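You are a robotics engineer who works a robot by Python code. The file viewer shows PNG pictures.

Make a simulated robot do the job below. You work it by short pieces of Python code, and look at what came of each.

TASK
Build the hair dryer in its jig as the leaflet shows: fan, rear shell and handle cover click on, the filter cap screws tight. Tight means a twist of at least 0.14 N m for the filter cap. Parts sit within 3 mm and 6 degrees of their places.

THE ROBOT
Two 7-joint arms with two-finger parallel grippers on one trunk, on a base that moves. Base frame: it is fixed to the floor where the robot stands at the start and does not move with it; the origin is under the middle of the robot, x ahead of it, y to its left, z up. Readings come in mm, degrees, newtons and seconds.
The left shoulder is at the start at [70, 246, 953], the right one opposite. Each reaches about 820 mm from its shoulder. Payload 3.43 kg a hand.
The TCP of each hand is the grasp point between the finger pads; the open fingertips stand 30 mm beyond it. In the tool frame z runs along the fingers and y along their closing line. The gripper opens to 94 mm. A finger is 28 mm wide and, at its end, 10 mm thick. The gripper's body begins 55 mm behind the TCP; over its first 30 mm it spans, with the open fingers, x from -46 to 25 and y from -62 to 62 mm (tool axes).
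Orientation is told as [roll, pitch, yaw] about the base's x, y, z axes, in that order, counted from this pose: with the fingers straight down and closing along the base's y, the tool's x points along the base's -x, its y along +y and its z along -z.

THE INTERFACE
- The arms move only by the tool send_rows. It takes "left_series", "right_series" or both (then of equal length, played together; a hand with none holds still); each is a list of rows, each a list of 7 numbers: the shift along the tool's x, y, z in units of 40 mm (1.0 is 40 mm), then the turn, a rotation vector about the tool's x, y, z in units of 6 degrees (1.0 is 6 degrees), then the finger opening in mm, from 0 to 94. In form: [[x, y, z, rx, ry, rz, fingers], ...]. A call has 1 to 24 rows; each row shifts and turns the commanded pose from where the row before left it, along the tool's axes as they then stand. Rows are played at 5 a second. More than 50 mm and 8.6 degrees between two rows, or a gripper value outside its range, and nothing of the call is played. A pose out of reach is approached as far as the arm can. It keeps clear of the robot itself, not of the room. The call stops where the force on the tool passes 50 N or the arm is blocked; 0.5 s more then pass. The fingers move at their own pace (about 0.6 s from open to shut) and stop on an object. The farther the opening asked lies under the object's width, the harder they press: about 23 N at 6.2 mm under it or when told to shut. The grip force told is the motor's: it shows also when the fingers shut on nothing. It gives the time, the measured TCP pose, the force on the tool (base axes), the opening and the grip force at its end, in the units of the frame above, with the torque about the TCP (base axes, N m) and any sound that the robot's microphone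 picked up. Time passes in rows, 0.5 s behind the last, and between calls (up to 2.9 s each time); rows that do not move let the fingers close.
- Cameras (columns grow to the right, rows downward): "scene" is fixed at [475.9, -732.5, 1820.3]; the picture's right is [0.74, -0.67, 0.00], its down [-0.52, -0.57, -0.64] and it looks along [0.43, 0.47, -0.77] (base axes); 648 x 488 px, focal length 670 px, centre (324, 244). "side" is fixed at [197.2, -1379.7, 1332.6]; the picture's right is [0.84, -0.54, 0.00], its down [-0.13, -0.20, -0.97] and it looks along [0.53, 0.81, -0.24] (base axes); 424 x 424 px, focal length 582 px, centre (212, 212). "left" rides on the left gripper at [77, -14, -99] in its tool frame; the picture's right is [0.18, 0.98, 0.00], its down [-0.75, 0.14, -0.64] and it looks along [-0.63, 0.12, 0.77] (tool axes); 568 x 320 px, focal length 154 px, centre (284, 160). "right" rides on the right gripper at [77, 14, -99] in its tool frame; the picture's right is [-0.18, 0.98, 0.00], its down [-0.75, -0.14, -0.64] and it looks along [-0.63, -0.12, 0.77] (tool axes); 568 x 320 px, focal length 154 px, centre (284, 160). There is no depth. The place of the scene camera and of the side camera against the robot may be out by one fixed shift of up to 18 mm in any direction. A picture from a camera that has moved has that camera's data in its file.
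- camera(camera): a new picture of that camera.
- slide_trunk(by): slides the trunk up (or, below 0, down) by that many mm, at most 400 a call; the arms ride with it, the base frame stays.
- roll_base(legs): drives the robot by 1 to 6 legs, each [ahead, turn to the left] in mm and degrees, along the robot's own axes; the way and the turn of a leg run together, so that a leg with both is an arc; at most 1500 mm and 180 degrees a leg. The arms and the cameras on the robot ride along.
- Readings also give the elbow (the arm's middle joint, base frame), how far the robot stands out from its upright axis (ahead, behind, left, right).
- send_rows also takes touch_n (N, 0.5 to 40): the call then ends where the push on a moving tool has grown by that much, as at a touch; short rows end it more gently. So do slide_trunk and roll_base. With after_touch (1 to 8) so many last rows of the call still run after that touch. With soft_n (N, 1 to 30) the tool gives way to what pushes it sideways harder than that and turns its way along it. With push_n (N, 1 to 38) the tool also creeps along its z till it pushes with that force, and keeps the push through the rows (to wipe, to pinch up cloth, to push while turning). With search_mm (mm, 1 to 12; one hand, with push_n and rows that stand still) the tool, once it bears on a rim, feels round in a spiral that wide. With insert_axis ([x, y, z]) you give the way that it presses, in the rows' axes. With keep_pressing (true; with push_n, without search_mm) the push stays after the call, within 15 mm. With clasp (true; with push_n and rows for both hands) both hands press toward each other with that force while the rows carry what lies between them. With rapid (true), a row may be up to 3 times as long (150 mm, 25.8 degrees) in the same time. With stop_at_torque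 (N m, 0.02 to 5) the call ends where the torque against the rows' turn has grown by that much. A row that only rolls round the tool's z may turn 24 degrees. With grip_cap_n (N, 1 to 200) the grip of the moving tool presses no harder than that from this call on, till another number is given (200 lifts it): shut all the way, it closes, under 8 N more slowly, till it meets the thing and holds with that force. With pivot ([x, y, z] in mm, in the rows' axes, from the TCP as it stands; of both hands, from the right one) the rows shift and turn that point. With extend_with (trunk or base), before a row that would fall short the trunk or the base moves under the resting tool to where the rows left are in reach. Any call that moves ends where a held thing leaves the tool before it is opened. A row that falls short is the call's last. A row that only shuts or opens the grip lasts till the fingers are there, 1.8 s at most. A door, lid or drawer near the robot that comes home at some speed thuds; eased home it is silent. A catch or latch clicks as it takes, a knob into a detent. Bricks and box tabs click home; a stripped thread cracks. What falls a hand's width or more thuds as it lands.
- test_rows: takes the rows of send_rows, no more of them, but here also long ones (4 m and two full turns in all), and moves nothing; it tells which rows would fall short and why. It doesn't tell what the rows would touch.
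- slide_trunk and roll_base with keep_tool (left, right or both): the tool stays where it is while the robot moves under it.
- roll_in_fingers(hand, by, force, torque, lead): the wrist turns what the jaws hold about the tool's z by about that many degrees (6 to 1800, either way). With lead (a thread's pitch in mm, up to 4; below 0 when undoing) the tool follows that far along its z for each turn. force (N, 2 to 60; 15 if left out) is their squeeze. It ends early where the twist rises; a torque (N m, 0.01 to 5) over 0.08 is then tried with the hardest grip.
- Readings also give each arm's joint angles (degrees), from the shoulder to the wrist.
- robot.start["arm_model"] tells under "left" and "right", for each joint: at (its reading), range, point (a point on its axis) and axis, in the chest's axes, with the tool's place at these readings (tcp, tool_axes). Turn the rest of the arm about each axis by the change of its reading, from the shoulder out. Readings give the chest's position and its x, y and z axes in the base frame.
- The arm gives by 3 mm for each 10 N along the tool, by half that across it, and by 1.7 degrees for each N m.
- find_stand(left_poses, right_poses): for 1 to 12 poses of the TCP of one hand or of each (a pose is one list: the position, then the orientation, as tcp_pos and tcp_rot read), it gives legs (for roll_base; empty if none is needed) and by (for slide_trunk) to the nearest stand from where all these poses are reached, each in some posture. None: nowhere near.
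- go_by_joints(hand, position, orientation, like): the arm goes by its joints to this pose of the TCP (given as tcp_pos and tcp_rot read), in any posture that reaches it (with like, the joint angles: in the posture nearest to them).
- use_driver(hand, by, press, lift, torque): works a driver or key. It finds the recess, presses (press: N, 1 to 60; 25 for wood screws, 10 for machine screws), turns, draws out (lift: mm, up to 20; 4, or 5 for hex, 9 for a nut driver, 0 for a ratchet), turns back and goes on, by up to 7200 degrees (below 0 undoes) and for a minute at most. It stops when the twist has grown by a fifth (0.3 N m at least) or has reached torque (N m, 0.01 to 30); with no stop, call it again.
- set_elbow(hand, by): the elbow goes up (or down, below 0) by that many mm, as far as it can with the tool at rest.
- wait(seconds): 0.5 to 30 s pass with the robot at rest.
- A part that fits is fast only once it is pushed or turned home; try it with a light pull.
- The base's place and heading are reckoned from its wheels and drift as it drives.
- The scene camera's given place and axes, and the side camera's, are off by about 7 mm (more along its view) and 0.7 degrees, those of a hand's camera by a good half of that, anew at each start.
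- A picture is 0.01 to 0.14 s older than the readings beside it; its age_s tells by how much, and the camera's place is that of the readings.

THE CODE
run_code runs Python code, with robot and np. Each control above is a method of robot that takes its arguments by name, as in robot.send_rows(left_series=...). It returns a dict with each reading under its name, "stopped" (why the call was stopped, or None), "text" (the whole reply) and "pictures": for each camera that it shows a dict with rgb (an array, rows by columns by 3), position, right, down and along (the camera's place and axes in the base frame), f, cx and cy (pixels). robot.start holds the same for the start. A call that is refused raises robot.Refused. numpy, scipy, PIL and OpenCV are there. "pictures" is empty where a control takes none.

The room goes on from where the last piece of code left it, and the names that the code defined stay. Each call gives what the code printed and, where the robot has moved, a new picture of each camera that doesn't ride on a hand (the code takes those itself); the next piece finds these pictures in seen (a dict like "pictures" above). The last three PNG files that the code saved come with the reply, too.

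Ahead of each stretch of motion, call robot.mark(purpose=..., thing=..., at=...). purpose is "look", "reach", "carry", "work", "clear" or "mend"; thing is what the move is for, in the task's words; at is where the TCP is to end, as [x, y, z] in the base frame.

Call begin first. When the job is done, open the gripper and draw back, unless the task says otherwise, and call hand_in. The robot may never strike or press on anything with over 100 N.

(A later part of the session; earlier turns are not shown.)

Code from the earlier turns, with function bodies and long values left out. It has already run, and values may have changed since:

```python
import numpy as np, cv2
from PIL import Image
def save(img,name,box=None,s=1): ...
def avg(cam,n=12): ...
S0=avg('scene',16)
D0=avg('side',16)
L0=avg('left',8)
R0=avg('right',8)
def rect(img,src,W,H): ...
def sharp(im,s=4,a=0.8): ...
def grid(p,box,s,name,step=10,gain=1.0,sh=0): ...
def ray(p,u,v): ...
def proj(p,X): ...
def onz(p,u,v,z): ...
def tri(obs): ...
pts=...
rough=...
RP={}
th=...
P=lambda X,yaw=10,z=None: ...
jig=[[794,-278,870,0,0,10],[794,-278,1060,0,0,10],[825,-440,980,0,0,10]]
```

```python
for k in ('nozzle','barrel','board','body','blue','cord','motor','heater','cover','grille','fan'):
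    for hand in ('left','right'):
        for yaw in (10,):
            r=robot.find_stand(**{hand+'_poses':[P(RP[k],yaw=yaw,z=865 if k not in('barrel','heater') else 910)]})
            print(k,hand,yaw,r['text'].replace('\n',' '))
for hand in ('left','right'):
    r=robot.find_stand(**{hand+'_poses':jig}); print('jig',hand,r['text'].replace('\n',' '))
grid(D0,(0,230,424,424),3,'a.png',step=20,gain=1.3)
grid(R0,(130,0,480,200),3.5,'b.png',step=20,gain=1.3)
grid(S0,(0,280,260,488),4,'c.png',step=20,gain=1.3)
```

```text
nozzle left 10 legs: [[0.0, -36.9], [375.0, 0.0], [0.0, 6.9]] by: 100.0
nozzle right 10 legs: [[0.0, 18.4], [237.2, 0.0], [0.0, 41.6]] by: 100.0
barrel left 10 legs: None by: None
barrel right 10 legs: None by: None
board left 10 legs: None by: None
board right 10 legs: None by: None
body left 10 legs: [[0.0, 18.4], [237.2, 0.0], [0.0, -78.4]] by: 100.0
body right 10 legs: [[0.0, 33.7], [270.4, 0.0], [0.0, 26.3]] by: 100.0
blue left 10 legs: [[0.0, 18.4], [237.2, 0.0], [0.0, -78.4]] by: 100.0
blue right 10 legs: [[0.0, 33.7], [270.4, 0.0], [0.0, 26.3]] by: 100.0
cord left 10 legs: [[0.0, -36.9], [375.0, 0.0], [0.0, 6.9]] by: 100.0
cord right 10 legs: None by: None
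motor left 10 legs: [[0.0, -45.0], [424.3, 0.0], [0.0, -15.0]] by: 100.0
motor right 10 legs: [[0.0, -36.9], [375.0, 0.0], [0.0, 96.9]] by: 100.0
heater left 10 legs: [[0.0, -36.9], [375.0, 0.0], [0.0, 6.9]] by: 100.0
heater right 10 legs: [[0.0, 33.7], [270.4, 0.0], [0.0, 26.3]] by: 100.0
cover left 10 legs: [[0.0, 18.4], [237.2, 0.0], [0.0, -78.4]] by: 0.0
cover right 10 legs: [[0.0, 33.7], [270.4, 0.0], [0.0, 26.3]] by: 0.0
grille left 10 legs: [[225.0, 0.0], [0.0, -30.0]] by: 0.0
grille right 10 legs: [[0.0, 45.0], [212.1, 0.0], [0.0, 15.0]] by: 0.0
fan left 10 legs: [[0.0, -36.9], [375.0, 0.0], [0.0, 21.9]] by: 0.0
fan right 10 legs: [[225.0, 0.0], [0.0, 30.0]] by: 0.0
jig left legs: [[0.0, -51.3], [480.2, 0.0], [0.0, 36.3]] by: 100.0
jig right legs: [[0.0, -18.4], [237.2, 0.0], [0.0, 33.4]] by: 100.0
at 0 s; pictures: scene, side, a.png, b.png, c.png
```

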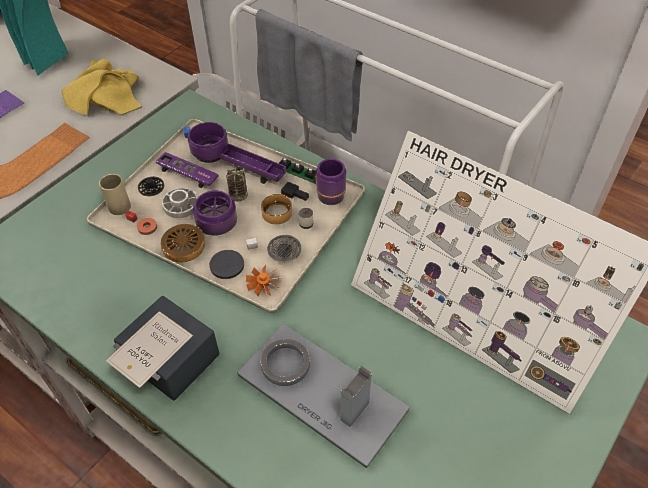

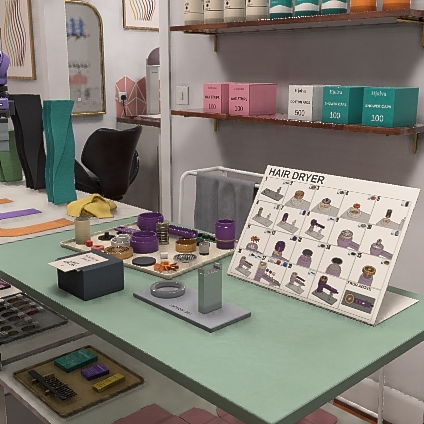

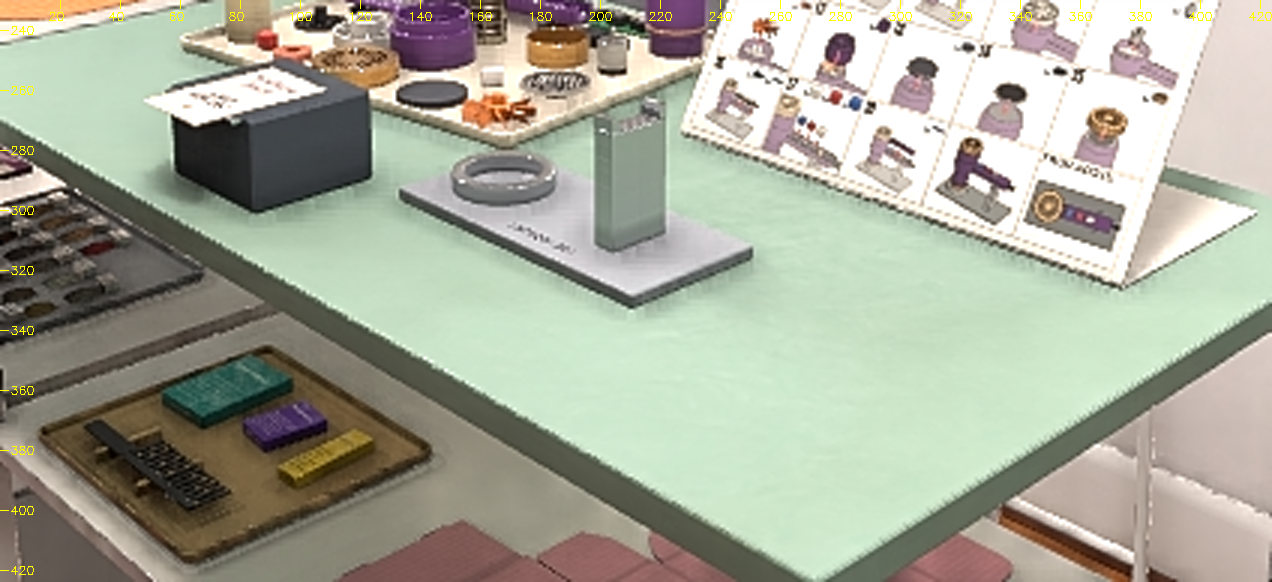

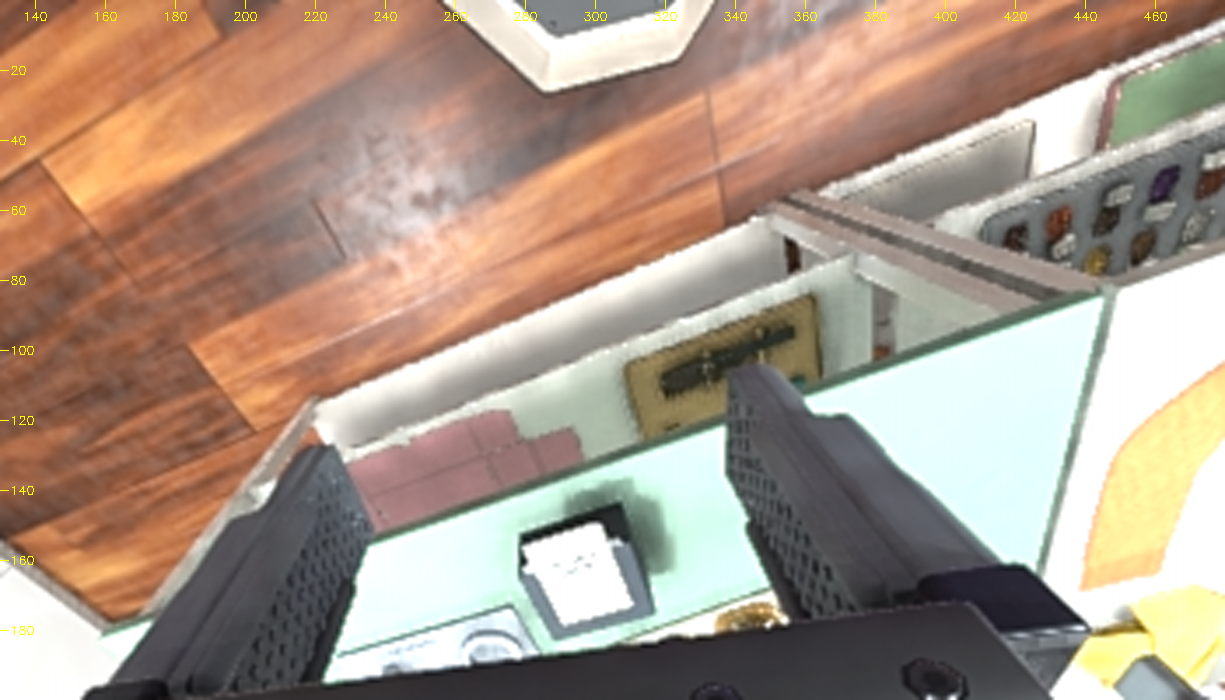

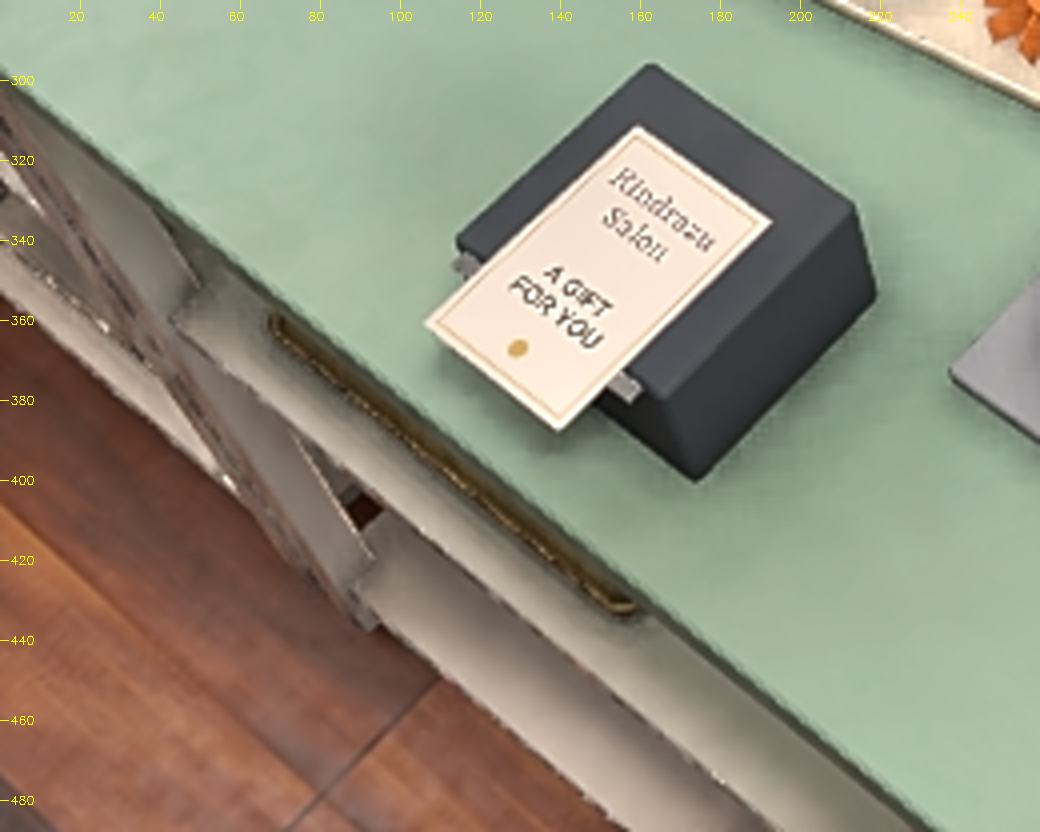

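```python
def T2(X): return np.round([X[0]*np.cos(th)+X[1]*np.sin(th),-X[0]*np.sin(th)+X[1]*np.cos(th)]+list(X[2:]),0)
for uv in ((258,0),(287,26),(323,17),(333,0)):
    print(uv,[onz(R0,*uv,z).round(0) for z in (50,150,300)])
for o in ([(S0,44,360),(R0,371,73)],[(S0,87,428),(R0,350,62)],[(S0,93,438),(R0,354,57)]):
    X,r=tri(o); print(X,T2(X),r)
for uv in ((160,181),(300,134),(445,83)): print('edge R',T2(onz(R0,*uv,824)))
for uv in ((222,115),(350,62)): print('low shelf',[T2(onz(R0,*uv,z)) for z in (0,60,120)])
for uv in ((80,30),(160,180),(20,150)): print('cabinet',[T2(onz(R0,*uv,z)) for z in (0,)])
grid(R0,(0,0,568,320),2.3,'a.png',step=20,gain=1.2)
grid(L0,(0,0,568,100),2.3,'b.png',step=20,gain=1.0)
grid(R0,(240,0,350,40),10,'c.png',step=10,gain=1.0)
```

```text
(258, 0) [array([  97., -241.,   50.]), array([ 110., -231.,  150.]), array([ 128., -217.,  300.])]
(287, 26) [array([238., -97.,  50.]), array([239., -99., 150.]), array([ 241., -102.,  300.])]
(323, 17) [array([237., 122.,  50.]), array([238., 103., 150.]), array([240.,  74., 300.])]
(333, 0) [array([175., 180.,  50.]), array([181., 156., 150.]), array([191., 120., 300.])]
[517.58 307.74 403.39] [565. 208. 403.] [array([-1.4,  6.8]), array([2. , 2.3])]
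[520.43 321.1   11.33] [570. 221.  11.] [array([-1.2,  3.7]), array([0.8, 1.2])]
[ 531.16  428.08 -234.81] [ 600.  324. -235.] [array([-0.2,  0.7]), array([0.1, 0.2])]
edge R [ 523. -894.  824.]
edge R [ 517. -213.  824.]
edge R [506. 230. 824.]
low shelf [array([ 570., -886.,    0.]), array([ 554., -853.,   60.]), array([ 538., -820.,  120.])]
low shelf [array([563., 219.,   0.]), array([548., 202.,  60.]), array([533., 184., 120.])]
cabinet [array([ -247., -1399.,     0.])]
cabinet [array([ 1006., -2112.,     0.])]
cabinet [array([  134., -3095.,     0.])]
at 0 s; pictures: a.png, b.png, c.png
```

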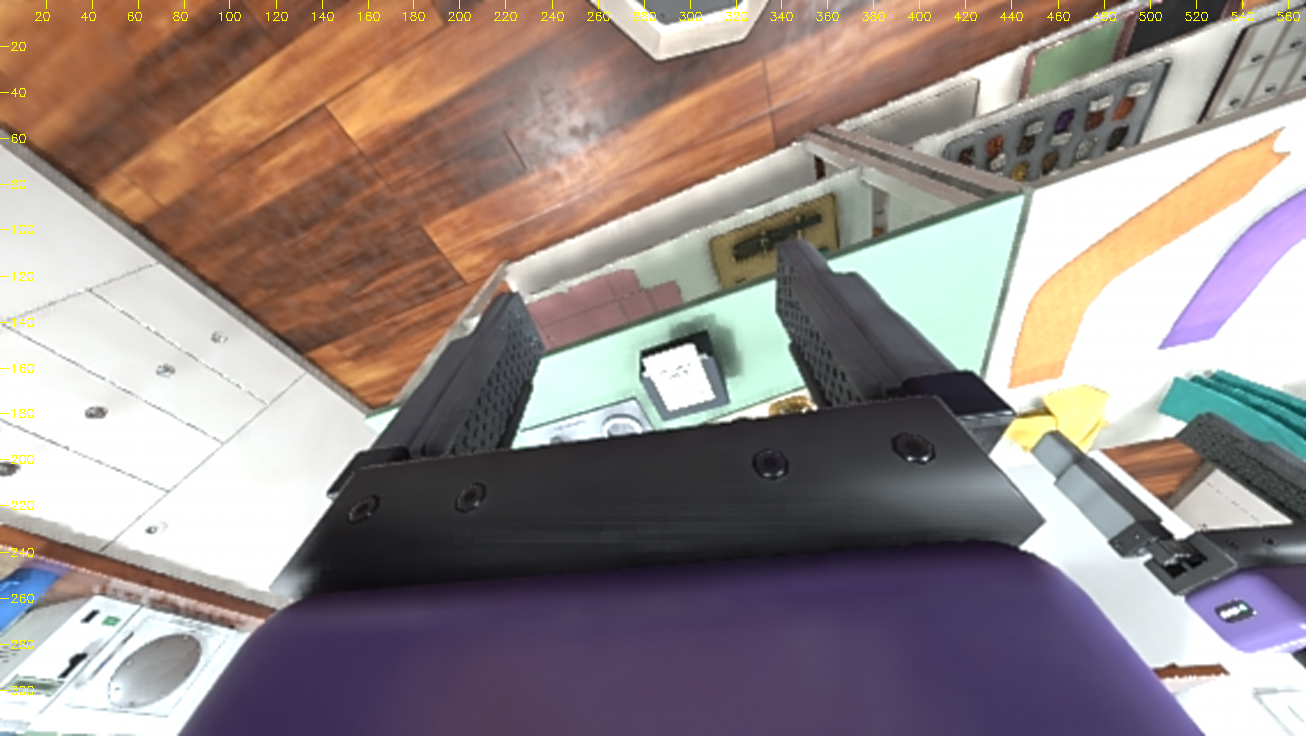

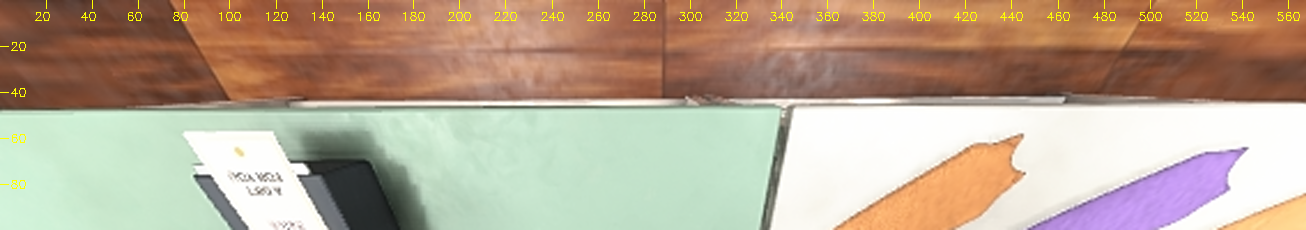

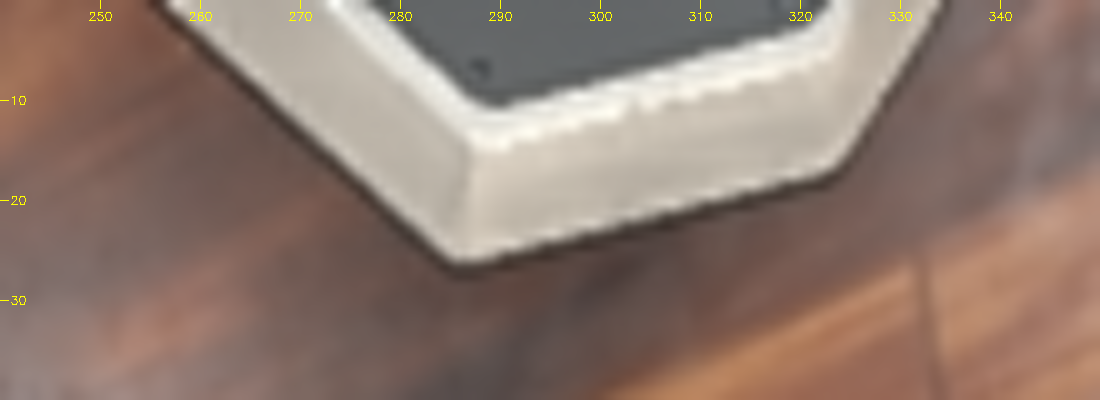

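```python
from scipy.spatial.transform import Rotation as Ro, Slerp
from scipy.optimize import least_squares
RZ0=np.diag([-1.,1,-1])
def Rof(rpy): return Ro.from_euler('xyz',rpy,degrees=True).as_matrix()@RZ0
def rpyof(R): return Ro.from_matrix(R@RZ0).as_euler('xyz',degrees=True)
def rowto(p0,R0_,p1,R1,g):
    d=R0_.T@(np.asarray(p1,float)-p0)/40; r=Ro.from_matrix(R0_.T@R1).as_rotvec(degrees=True)/6
    return [float(x) for x in d]+[float(x) for x in r]+[float(g)]
AM=robot.start['arm_model']['left']
def fk(q,AM=AM):
    T=np.eye(4); pts=[]
    for i in range(7):
        a=np.array(AM['axis'][i]);a/=np.linalg.norm(a);p=np.array(AM['point'][i])
        pts.append(T[:3,:3]@p+T[:3,3])
        M=np.eye(4);M[:3,:3]=Ro.from_rotvec(a*np.radians(q[i]-AM['at'][i])).as_matrix();M[:3,3]=p-M[:3,:3]@p
        T=T@M
    return T[:3,:3]@np.array(AM['tcp'])+T[:3,3],T[:3,:3]@np.array(AM['tool_axes']).T,pts
q=list(AM['at'])
for q4 in (2,10,20,28,40):
    q[3]=q4; _,_,pp=fk(q); print(q4,np.linalg.norm(pp[5]-pp[1]))
st=robot.start
p0=np.array(st['left_tcp_pos']);R0_=Rof(st['left_tcp_rot'])
sh=np.array([70,246,953.])
for ang in (0,75,100):
  for rad in (590,605,615,622):
    a=np.radians(ang)
    rows=[];p,R=p0,R0_
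    for aa,rr,z in ((a/2,500,900),(a,520,800),(a,rad,765)):
        p1=np.array([70+rr*np.cos(aa),246+rr*np.sin(aa),z]);R1=Rof([0,0,-15])
        rows.append(rowto(p,R,p1,R1,94));p,R=p1,R1
    print(ang,rad,robot.test_rows(left_series=rows)['text'].replace('\n',' | '))
print(robot.find_stand(left_poses=[[1100,-1100,900,0,0,0]])['text'])
```

```text
2 624.8840067281363
10 626.7505019380359
20 624.8118076842104
28 619.8527519655612
40 606.7936890380225
0 590 every row is in reach
0 605 every row is in reach
0 615 every row is in reach
0 622 every row is in reach
75 590 every row is in reach
75 605 every row is in reach
75 615 every row is in reach
75 622 every row is in reach
100 590 every row is in reach
100 605 every row is in reach
100 615 every row is in reach
100 622 every row is in reach
legs: [[0.0, -61.9], [1275.0, 0.0], [0.0, 61.9]]
by: 0.0
at 0 s; pictures: scene, side
```

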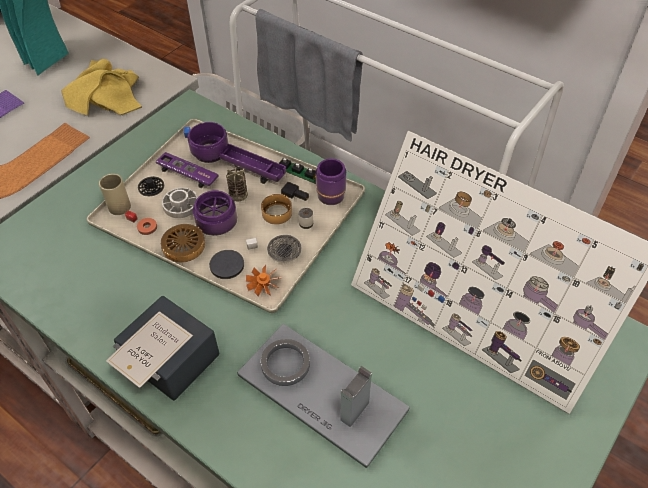

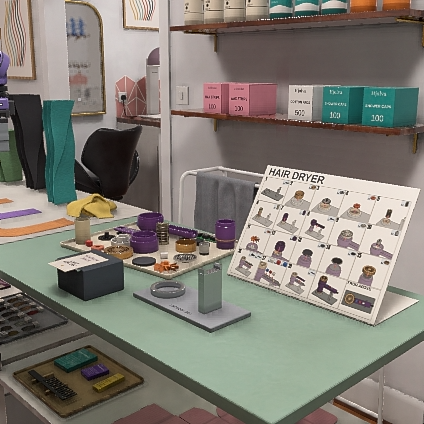

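```python
robot.mark(purpose='reach',thing='nozzle ring',at=[1016,-12,875])
r=robot.slide_trunk(by=130); print(r['text'])
r=robot.roll_base(legs=[[284,-28.0]]); print(r['text'])
R1=avg('right',4);L1=avg('left',4)
grid(R1,(0,0,568,320),2.2,'a.png',step=20)
grid(L1,(0,0,568,320),2.2,'b.png',step=20)
```

```text
time: 2.2
left_tcp_pos: [551.3, 200.5, 1280.9]
left_tcp_rot: [-0.1, 0.0, 0.0]
left_contact_force: [0.1, -0.4, -0.3]
left_torque: [-0.01, 0.01, 0.02]
left_gripper_width: 94.1
left_finger_force: 0.0
left_joint angles: [143.3, -0.1, 16.1, 28.0, 57.0, -156.6, 76.0]
left_elbow: [269.2, 235.1, 1298.9]
right_tcp_pos: [332.7, -134.7, 1338.9]
right_tcp_rot: [0.0, 0.0, 0.1]
right_contact_force: [0.4, -0.1, 0.0]
right_torque: [0.01, -0.03, 0.02]
right_gripper_width: 94.0
right_finger_force: 0.0
right_joint angles: [169.6, 23.5, 59.1, 75.4, 48.6, -161.9, 120.5]
right_elbow: [134.4, -338.6, 1351.0]
trunk travel left (down, up): [-663.0, 177.0]
robot x, y, heading: [-0.2, -1.5, -0.1]
stands out: [606.0, 272.0, 309.0, 418.0]
chest position: [-1.3, -0.4, 1082.8]
chest axes: [[1.0, 0.0, -0.0004], [0.0, 1.0, 0.0], [0.0004, 0.0, 1.0]]
time: 4.9
left_tcp_pos: [854.3, -145.5, 1280.3]
left_tcp_rot: [0.0, -0.2, -27.7]
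left_contact_force: [-0.2, -0.3, -0.4]
left_torque: [-0.02, 0.0, -0.04]
left_gripper_width: 94.1
left_finger_force: 0.0
left_joint angles: [143.4, -0.1, 16.0, 28.3, 56.5, -156.0, 75.4]
left_elbow: [618.7, 23.9, 1294.4]
right_tcp_pos: [503.8, -339.6, 1342.2]
right_tcp_rot: [0.1, -0.1, -27.7]
right_contact_force: [-0.6, -0.3, 0.6]
right_torque: [0.0, -0.02, 0.02]
right_gripper_width: 94.0
right_finger_force: 0.1
right_joint angles: [169.8, 23.3, 58.9, 75.2, 49.0, -162.1, 120.5]
right_elbow: [235.1, -429.0, 1353.1]
trunk travel left (down, up): [-663.0, 177.0]
robot x, y, heading: [276.4, -65.3, -27.7]
stands out: [604.0, 272.0, 309.0, 417.0]
chest position: [273.4, -66.2, 1082.8]
chest axes: [[0.8853, -0.4651, 0.0007], [0.4651, 0.8853, -0.0002], [-0.0005, 0.0005, 1.0]]
at 5 s; pictures: scene, side, a.png, b.png
```

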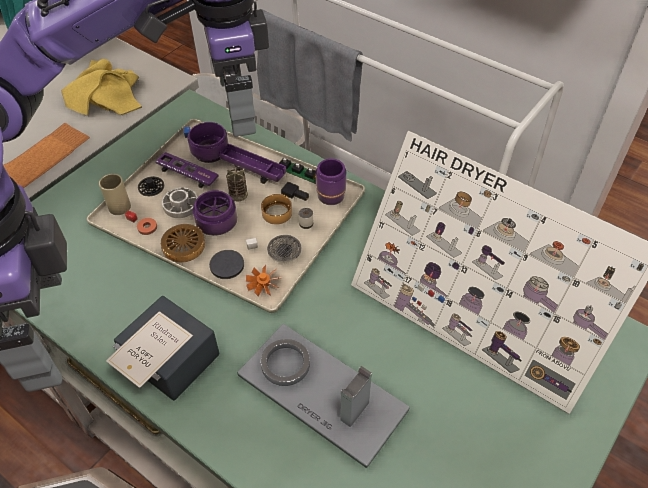

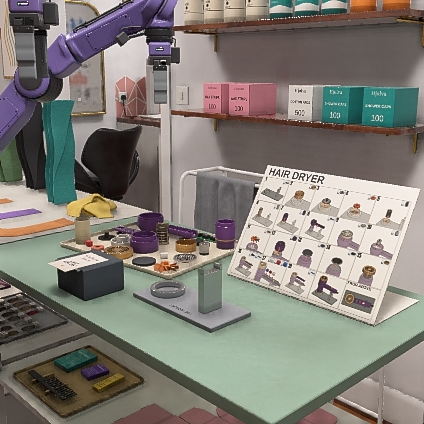

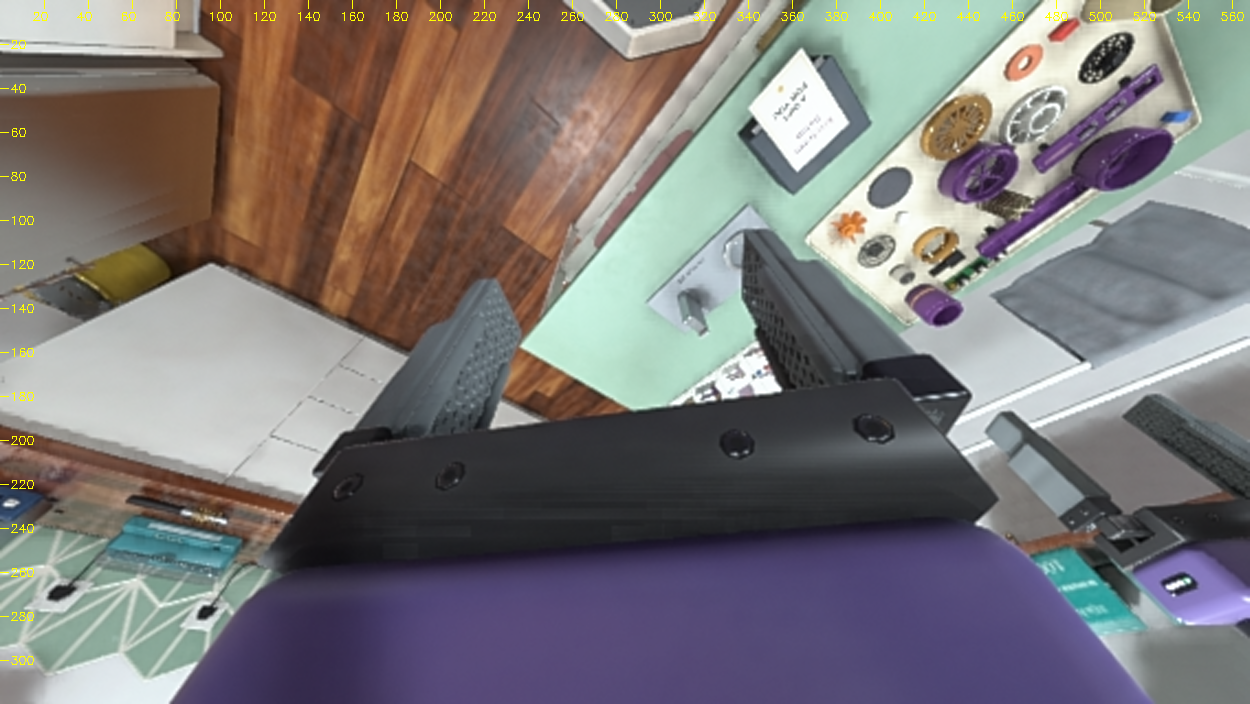

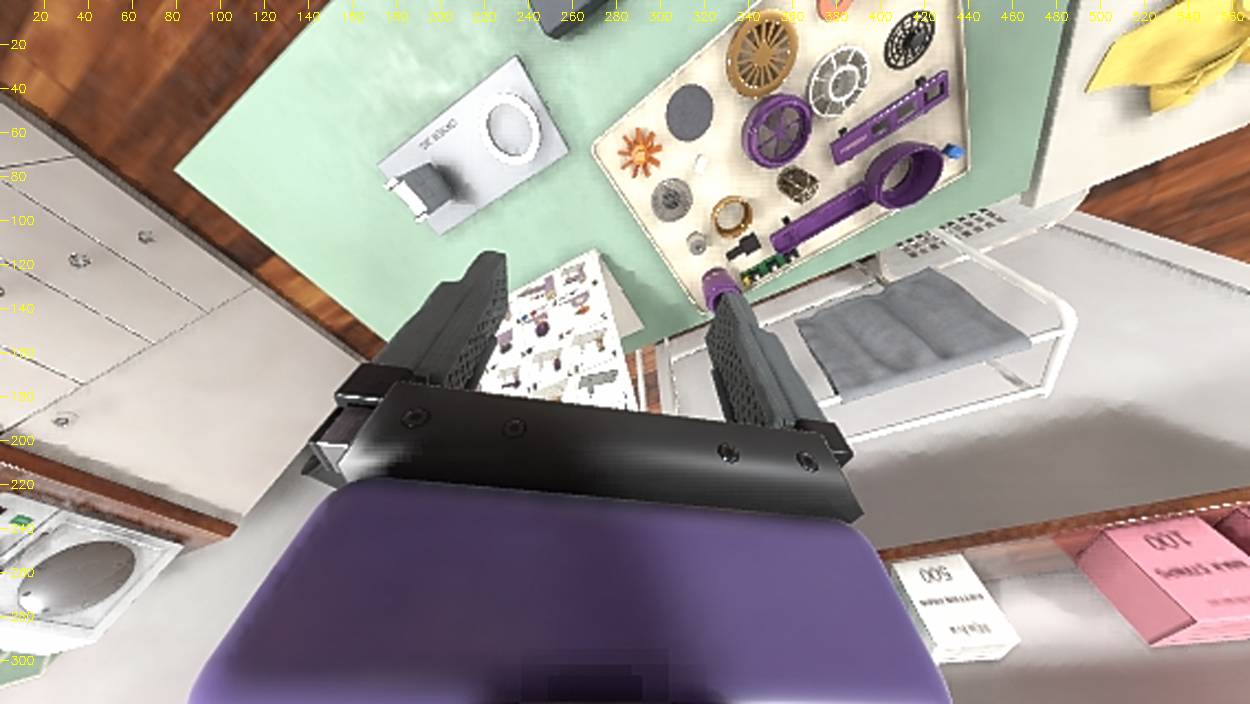

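```python
grid(R1,(250,0,370,110),9,'a.png',step=10,sh=0.5)
print(T2(np.array([276.4,-65.3])))
for uv in ((287,26),(323,17)):
    print(uv,[T2(onz(R1,*uv,z)) for z in (50,100,150)])
```

```text
[ 260. -115.]
(287, 26) [array([ 383., -336.,   50.]), array([ 383., -337.,  100.]), array([ 383., -338.,  150.])]
(323, 17) [array([ 532., -145.,   50.]), array([ 527., -153.,  100.]), array([ 522., -161.,  150.])]
at 5 s; pictures: a.png
```

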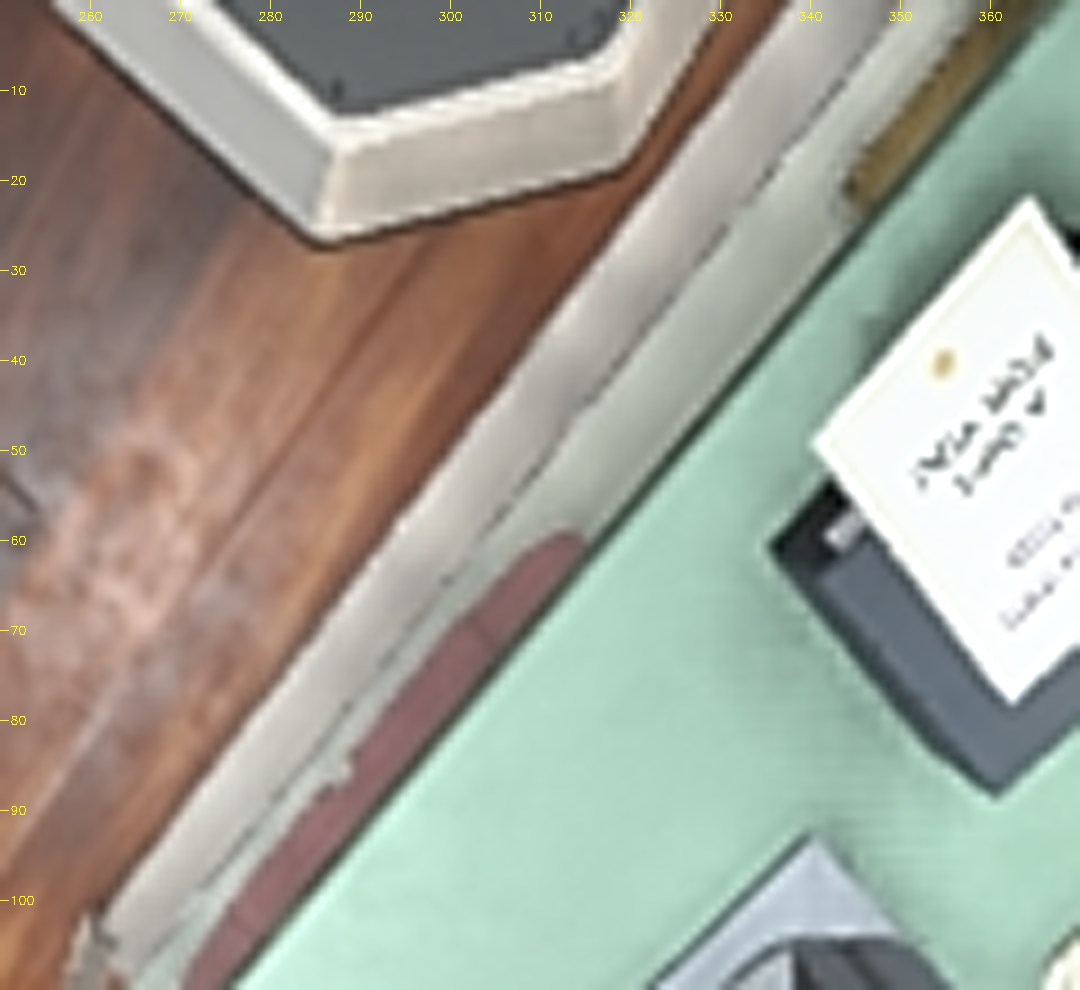

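```python
for ks in (['barrel'],['board'],['cord'],['body'],['blue'],['motor'],['nozzle'],['barrel','board','blue'],['heater'],['nozzle','body']):
    r=robot.find_stand(left_poses=[P(RP[k],yaw=-60,z=880) for k in ks]); print(ks,r['text'].replace('\n',' '))
# poses 560 mm to the left-rear of the shoulder for several headings
for h in (-45,-60,-75,-90):
    a=np.radians(h); c=np.array([276.4,-65.3]); Rm=np.array([[np.cos(a),-np.sin(a)],[np.sin(a),np.cos(a)]])
    s=c+Rm@[70,246]
    ps=[list(s+Rm@(585*np.array([np.cos(b),np.sin(b)])))+[900,0,0,h] for b in np.radians([0,50,100])]
    print(h,robot.find_stand(left_poses=[[float(x) for x in p] for p in ps])['text'].replace('\n',' '))
```

```text
['barrel'] legs: None by: None
['board'] legs: None by: None
['cord'] legs: [[0.0, -15.0]] by: 0.0
['body'] legs: [[0.0, -15.0]] by: 0.0
['blue'] legs: [[0.0, -15.0]] by: 0.0
['motor'] legs: [[0.0, -63.4], [167.7, 0.0], [0.0, 33.4]] by: 0.0
['nozzle'] legs: [[0.0, -15.0]] by: 0.0
['barrel', 'board', 'blue'] legs: None by: None
['heater'] legs: [[0.0, -15.0]] by: 0.0
['nozzle', 'body'] legs: [[0.0, -15.0]] by: 0.0
-45 legs: None by: None
-60 legs: None by: None
-75 legs: None by: None
-90 legs: None by: None
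at 5 s; pictures: scene, side
```

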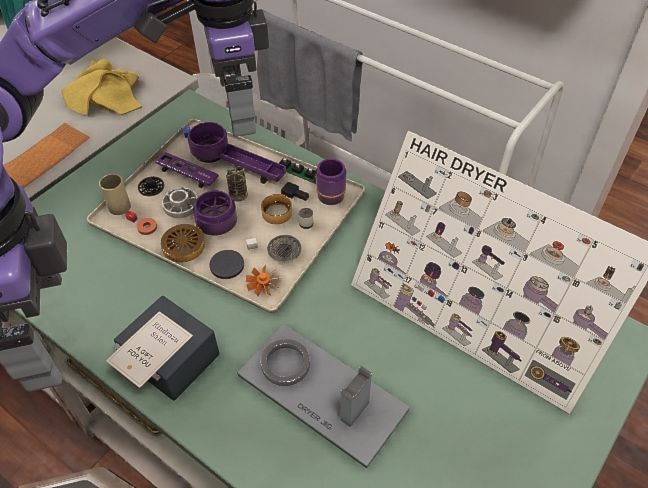

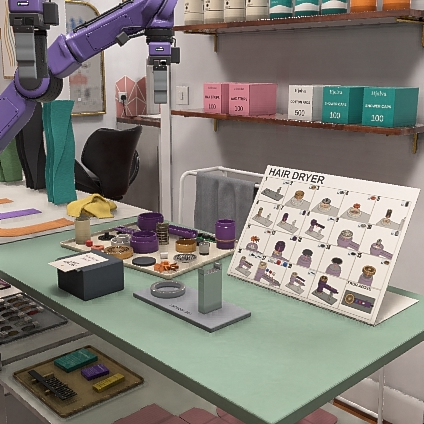

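```python
for h in (-42.7,-57.7,-72.7,-87.7):
    a=np.radians(h); c=np.array([276.4,-65.3]); Rm=np.array([[np.cos(a),-np.sin(a)],[np.sin(a),np.cos(a)]])
    s=c+Rm@[70,246]
    for rad,b in ((580,10),(590,10),(600,10),(585,-30),(585,-60)):
        p=list(s+rad*np.array([np.cos(np.radians(b)),np.sin(np.radians(b))]))+[900,0,0,h]
        print(h,rad,b,np.round(p[:2]),robot.find_stand(left_poses=[[float(x) for x in p]])['text'].replace('\n',' '))
```

```text
-42.7 580 10 [1066.  169.] legs: [[0.0, -15.0]] by: 0.0
-42.7 590 10 [1076.  170.] legs: [[0.0, -15.0]] by: 0.0
-42.7 600 10 [1086.  172.] legs: None by: None
-42.7 585 -30 [1001. -224.] legs: [[0.0, -53.1], [375.0, 0.0], [0.0, 53.1]] by: 0.0
-42.7 585 -60 [ 787. -439.] legs: [[0.0, -71.6], [237.2, 0.0], [0.0, 71.6]] by: 0.0
-57.7 580 10 [1093.  108.] legs: None by: None
-57.7 590 10 [1103.  109.] legs: None by: None
-57.7 600 10 [1113.  111.] legs: None by: None
-57.7 585 -30 [1028. -286.] legs: [[0.0, -53.1], [375.0, 0.0], [0.0, 38.1]] by: 0.0
-57.7 585 -60 [ 814. -500.] legs: [[0.0, -56.3], [270.4, 0.0], [0.0, 56.3]] by: 0.0
-72.7 580 10 [1103.   42.] legs: None by: None
-72.7 590 10 [1113.   43.] legs: None by: None
-72.7 600 10 [1123.   45.] legs: None by: None
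-72.7 585 -30 [1039. -351.] legs: [[0.0, -53.1], [375.0, 0.0], [0.0, 38.1]] by: 0.0
-72.7 585 -60 [ 825. -566.] legs: [[0.0, -53.1], [375.0, 0.0], [0.0, 53.1]] by: 0.0
-87.7 580 10 [1096.  -25.] legs: None by: None
-87.7 590 10 [1106.  -23.] legs: None by: None
-87.7 600 10 [1116.  -21.] legs: None by: None
-87.7 585 -30 [1032. -418.] legs: [[0.0, -53.1], [375.0, 0.0], [0.0, 38.1]] by: 0.0
-87.7 585 -60 [ 818. -632.] legs: [[0.0, -53.1], [375.0, 0.0], [0.0, 53.1]] by: 0.0
at 5 s; pictures: scene, side
```

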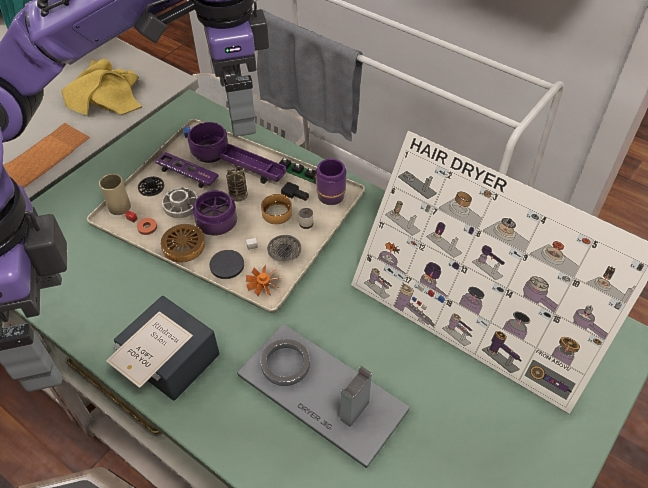

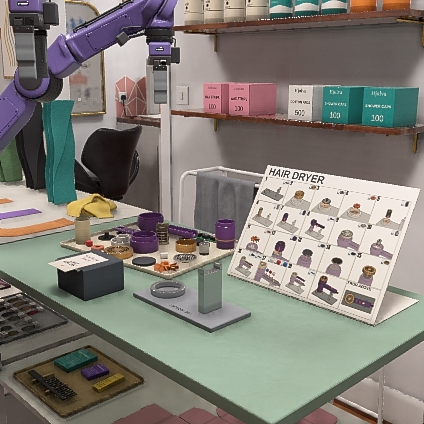

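```python
def R2(h): a=np.radians(h); return np.array([[np.cos(a),-np.sin(a)],[np.sin(a),np.cos(a)]])
c0=np.array([276.4,-65.3]);h0=-27.7
for (i,j) in ((0,0),(3,-4),(-1,1),(2,-3),(-2,2),(1,-2)):
    c=c0+R2(h0)@[75*i,75*j]
    for dh in (-30,-45,-60,-75):
        h=h0+dh; s=c+R2(h)@[70,246]
        p=list(s+R2(10.5)@[586,0])+[900,0,0,h]
        r=robot.find_stand(left_poses=[[float(x) for x in p]])
        out=None
        if r['legs'] is not None:
            cc=c0.copy();hh=h0
            for a,t in r['legs']:
                cc=cc+R2(hh+t/2)@[a,0];hh+=t
            out=(T2(cc),round(hh-10.5,1))
        print('stand',T2(c),'rel',round(h-10.5,1),'->',out)
```

```text
stand [ 260. -115.] rel -68.2 -> None
stand [ 260. -115.] rel -83.2 -> None
stand [ 260. -115.] rel -98.2 -> None
stand [ 260. -115.] rel -113.2 -> (array([ 226., -279.]), -68.2)
stand [ 251. -489.] rel -68.2 -> (array([ 251., -489.]), -68.2)
stand [ 251. -489.] rel -83.2 -> (array([  924., -1211.]), -23.2)
stand [ 251. -489.] rel -98.2 -> (array([  655., -1189.]), -38.2)
stand [ 251. -489.] rel -113.2 -> (array([ 264., -595.]), -53.2)
stand [247.  -9.] rel -68.2 -> (array([ 260., -115.]), -53.2)
stand [247.  -9.] rel -83.2 -> (array([ 260., -115.]), -53.2)
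stand [247.  -9.] rel -98.2 -> (array([ 260., -115.]), -53.2)
stand [247.  -9.] rel -113.2 -> (array([ 260., -115.]), -53.2)
stand [ 239. -384.] rel -68.2 -> (array([ 239., -384.]), -68.2)
stand [ 239. -384.] rel -83.2 -> (array([ 251., -489.]), -68.2)
stand [ 239. -384.] rel -98.2 -> (array([ 251., -489.]), -68.2)
stand [ 239. -384.] rel -113.2 -> (array([ 264., -595.]), -53.2)
stand [235.  96.] rel -68.2 -> (array([247.,  -9.]), -53.2)
stand [235.  96.] rel -83.2 -> (array([ 260., -115.]), -53.2)
stand [235.  96.] rel -98.2 -> (array([ 260., -115.]), -53.2)
stand [235.  96.] rel -113.2 -> (array([ 260., -115.]), -53.2)
stand [ 226. -279.] rel -68.2 -> (array([ 226., -279.]), -68.2)
stand [ 226. -279.] rel -83.2 -> (array([ 239., -384.]), -68.2)
stand [ 226. -279.] rel -98.2 -> (array([ 239., -384.]), -68.2)
stand [ 226. -279.] rel -113.2 -> (array([ 251., -489.]), -68.2)
at 5 s; pictures: scene, side
```

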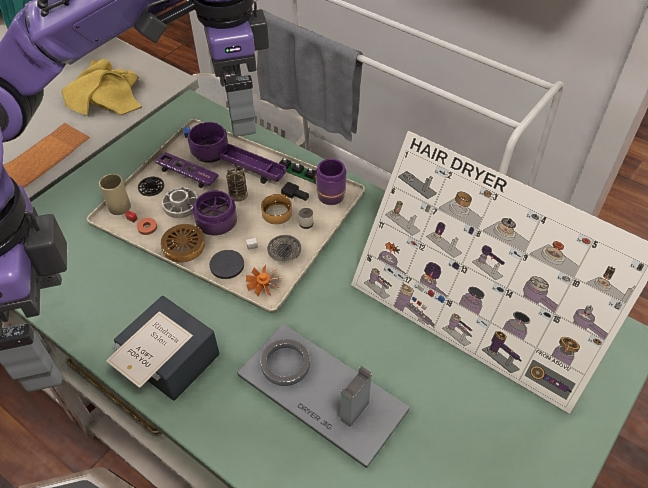

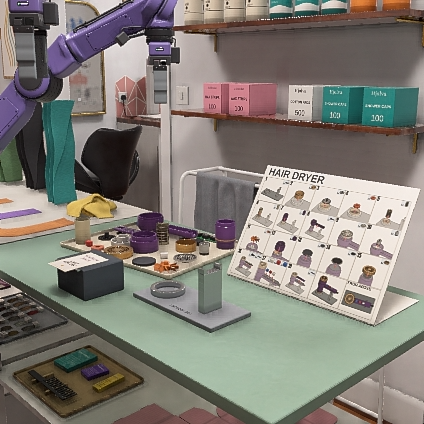

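```python
grid(L1,(260,0,450,150),7,'a.png',step=10,sh=0.6)
grid(R1,(360,0,560,160),6,'b.png',step=10,sh=0.6)
grid(L1,(160,15,280,120),9,'c.png',step=10,sh=0.6)
```

```text
at 5 s; pictures: a.png, b.png, c.png
```

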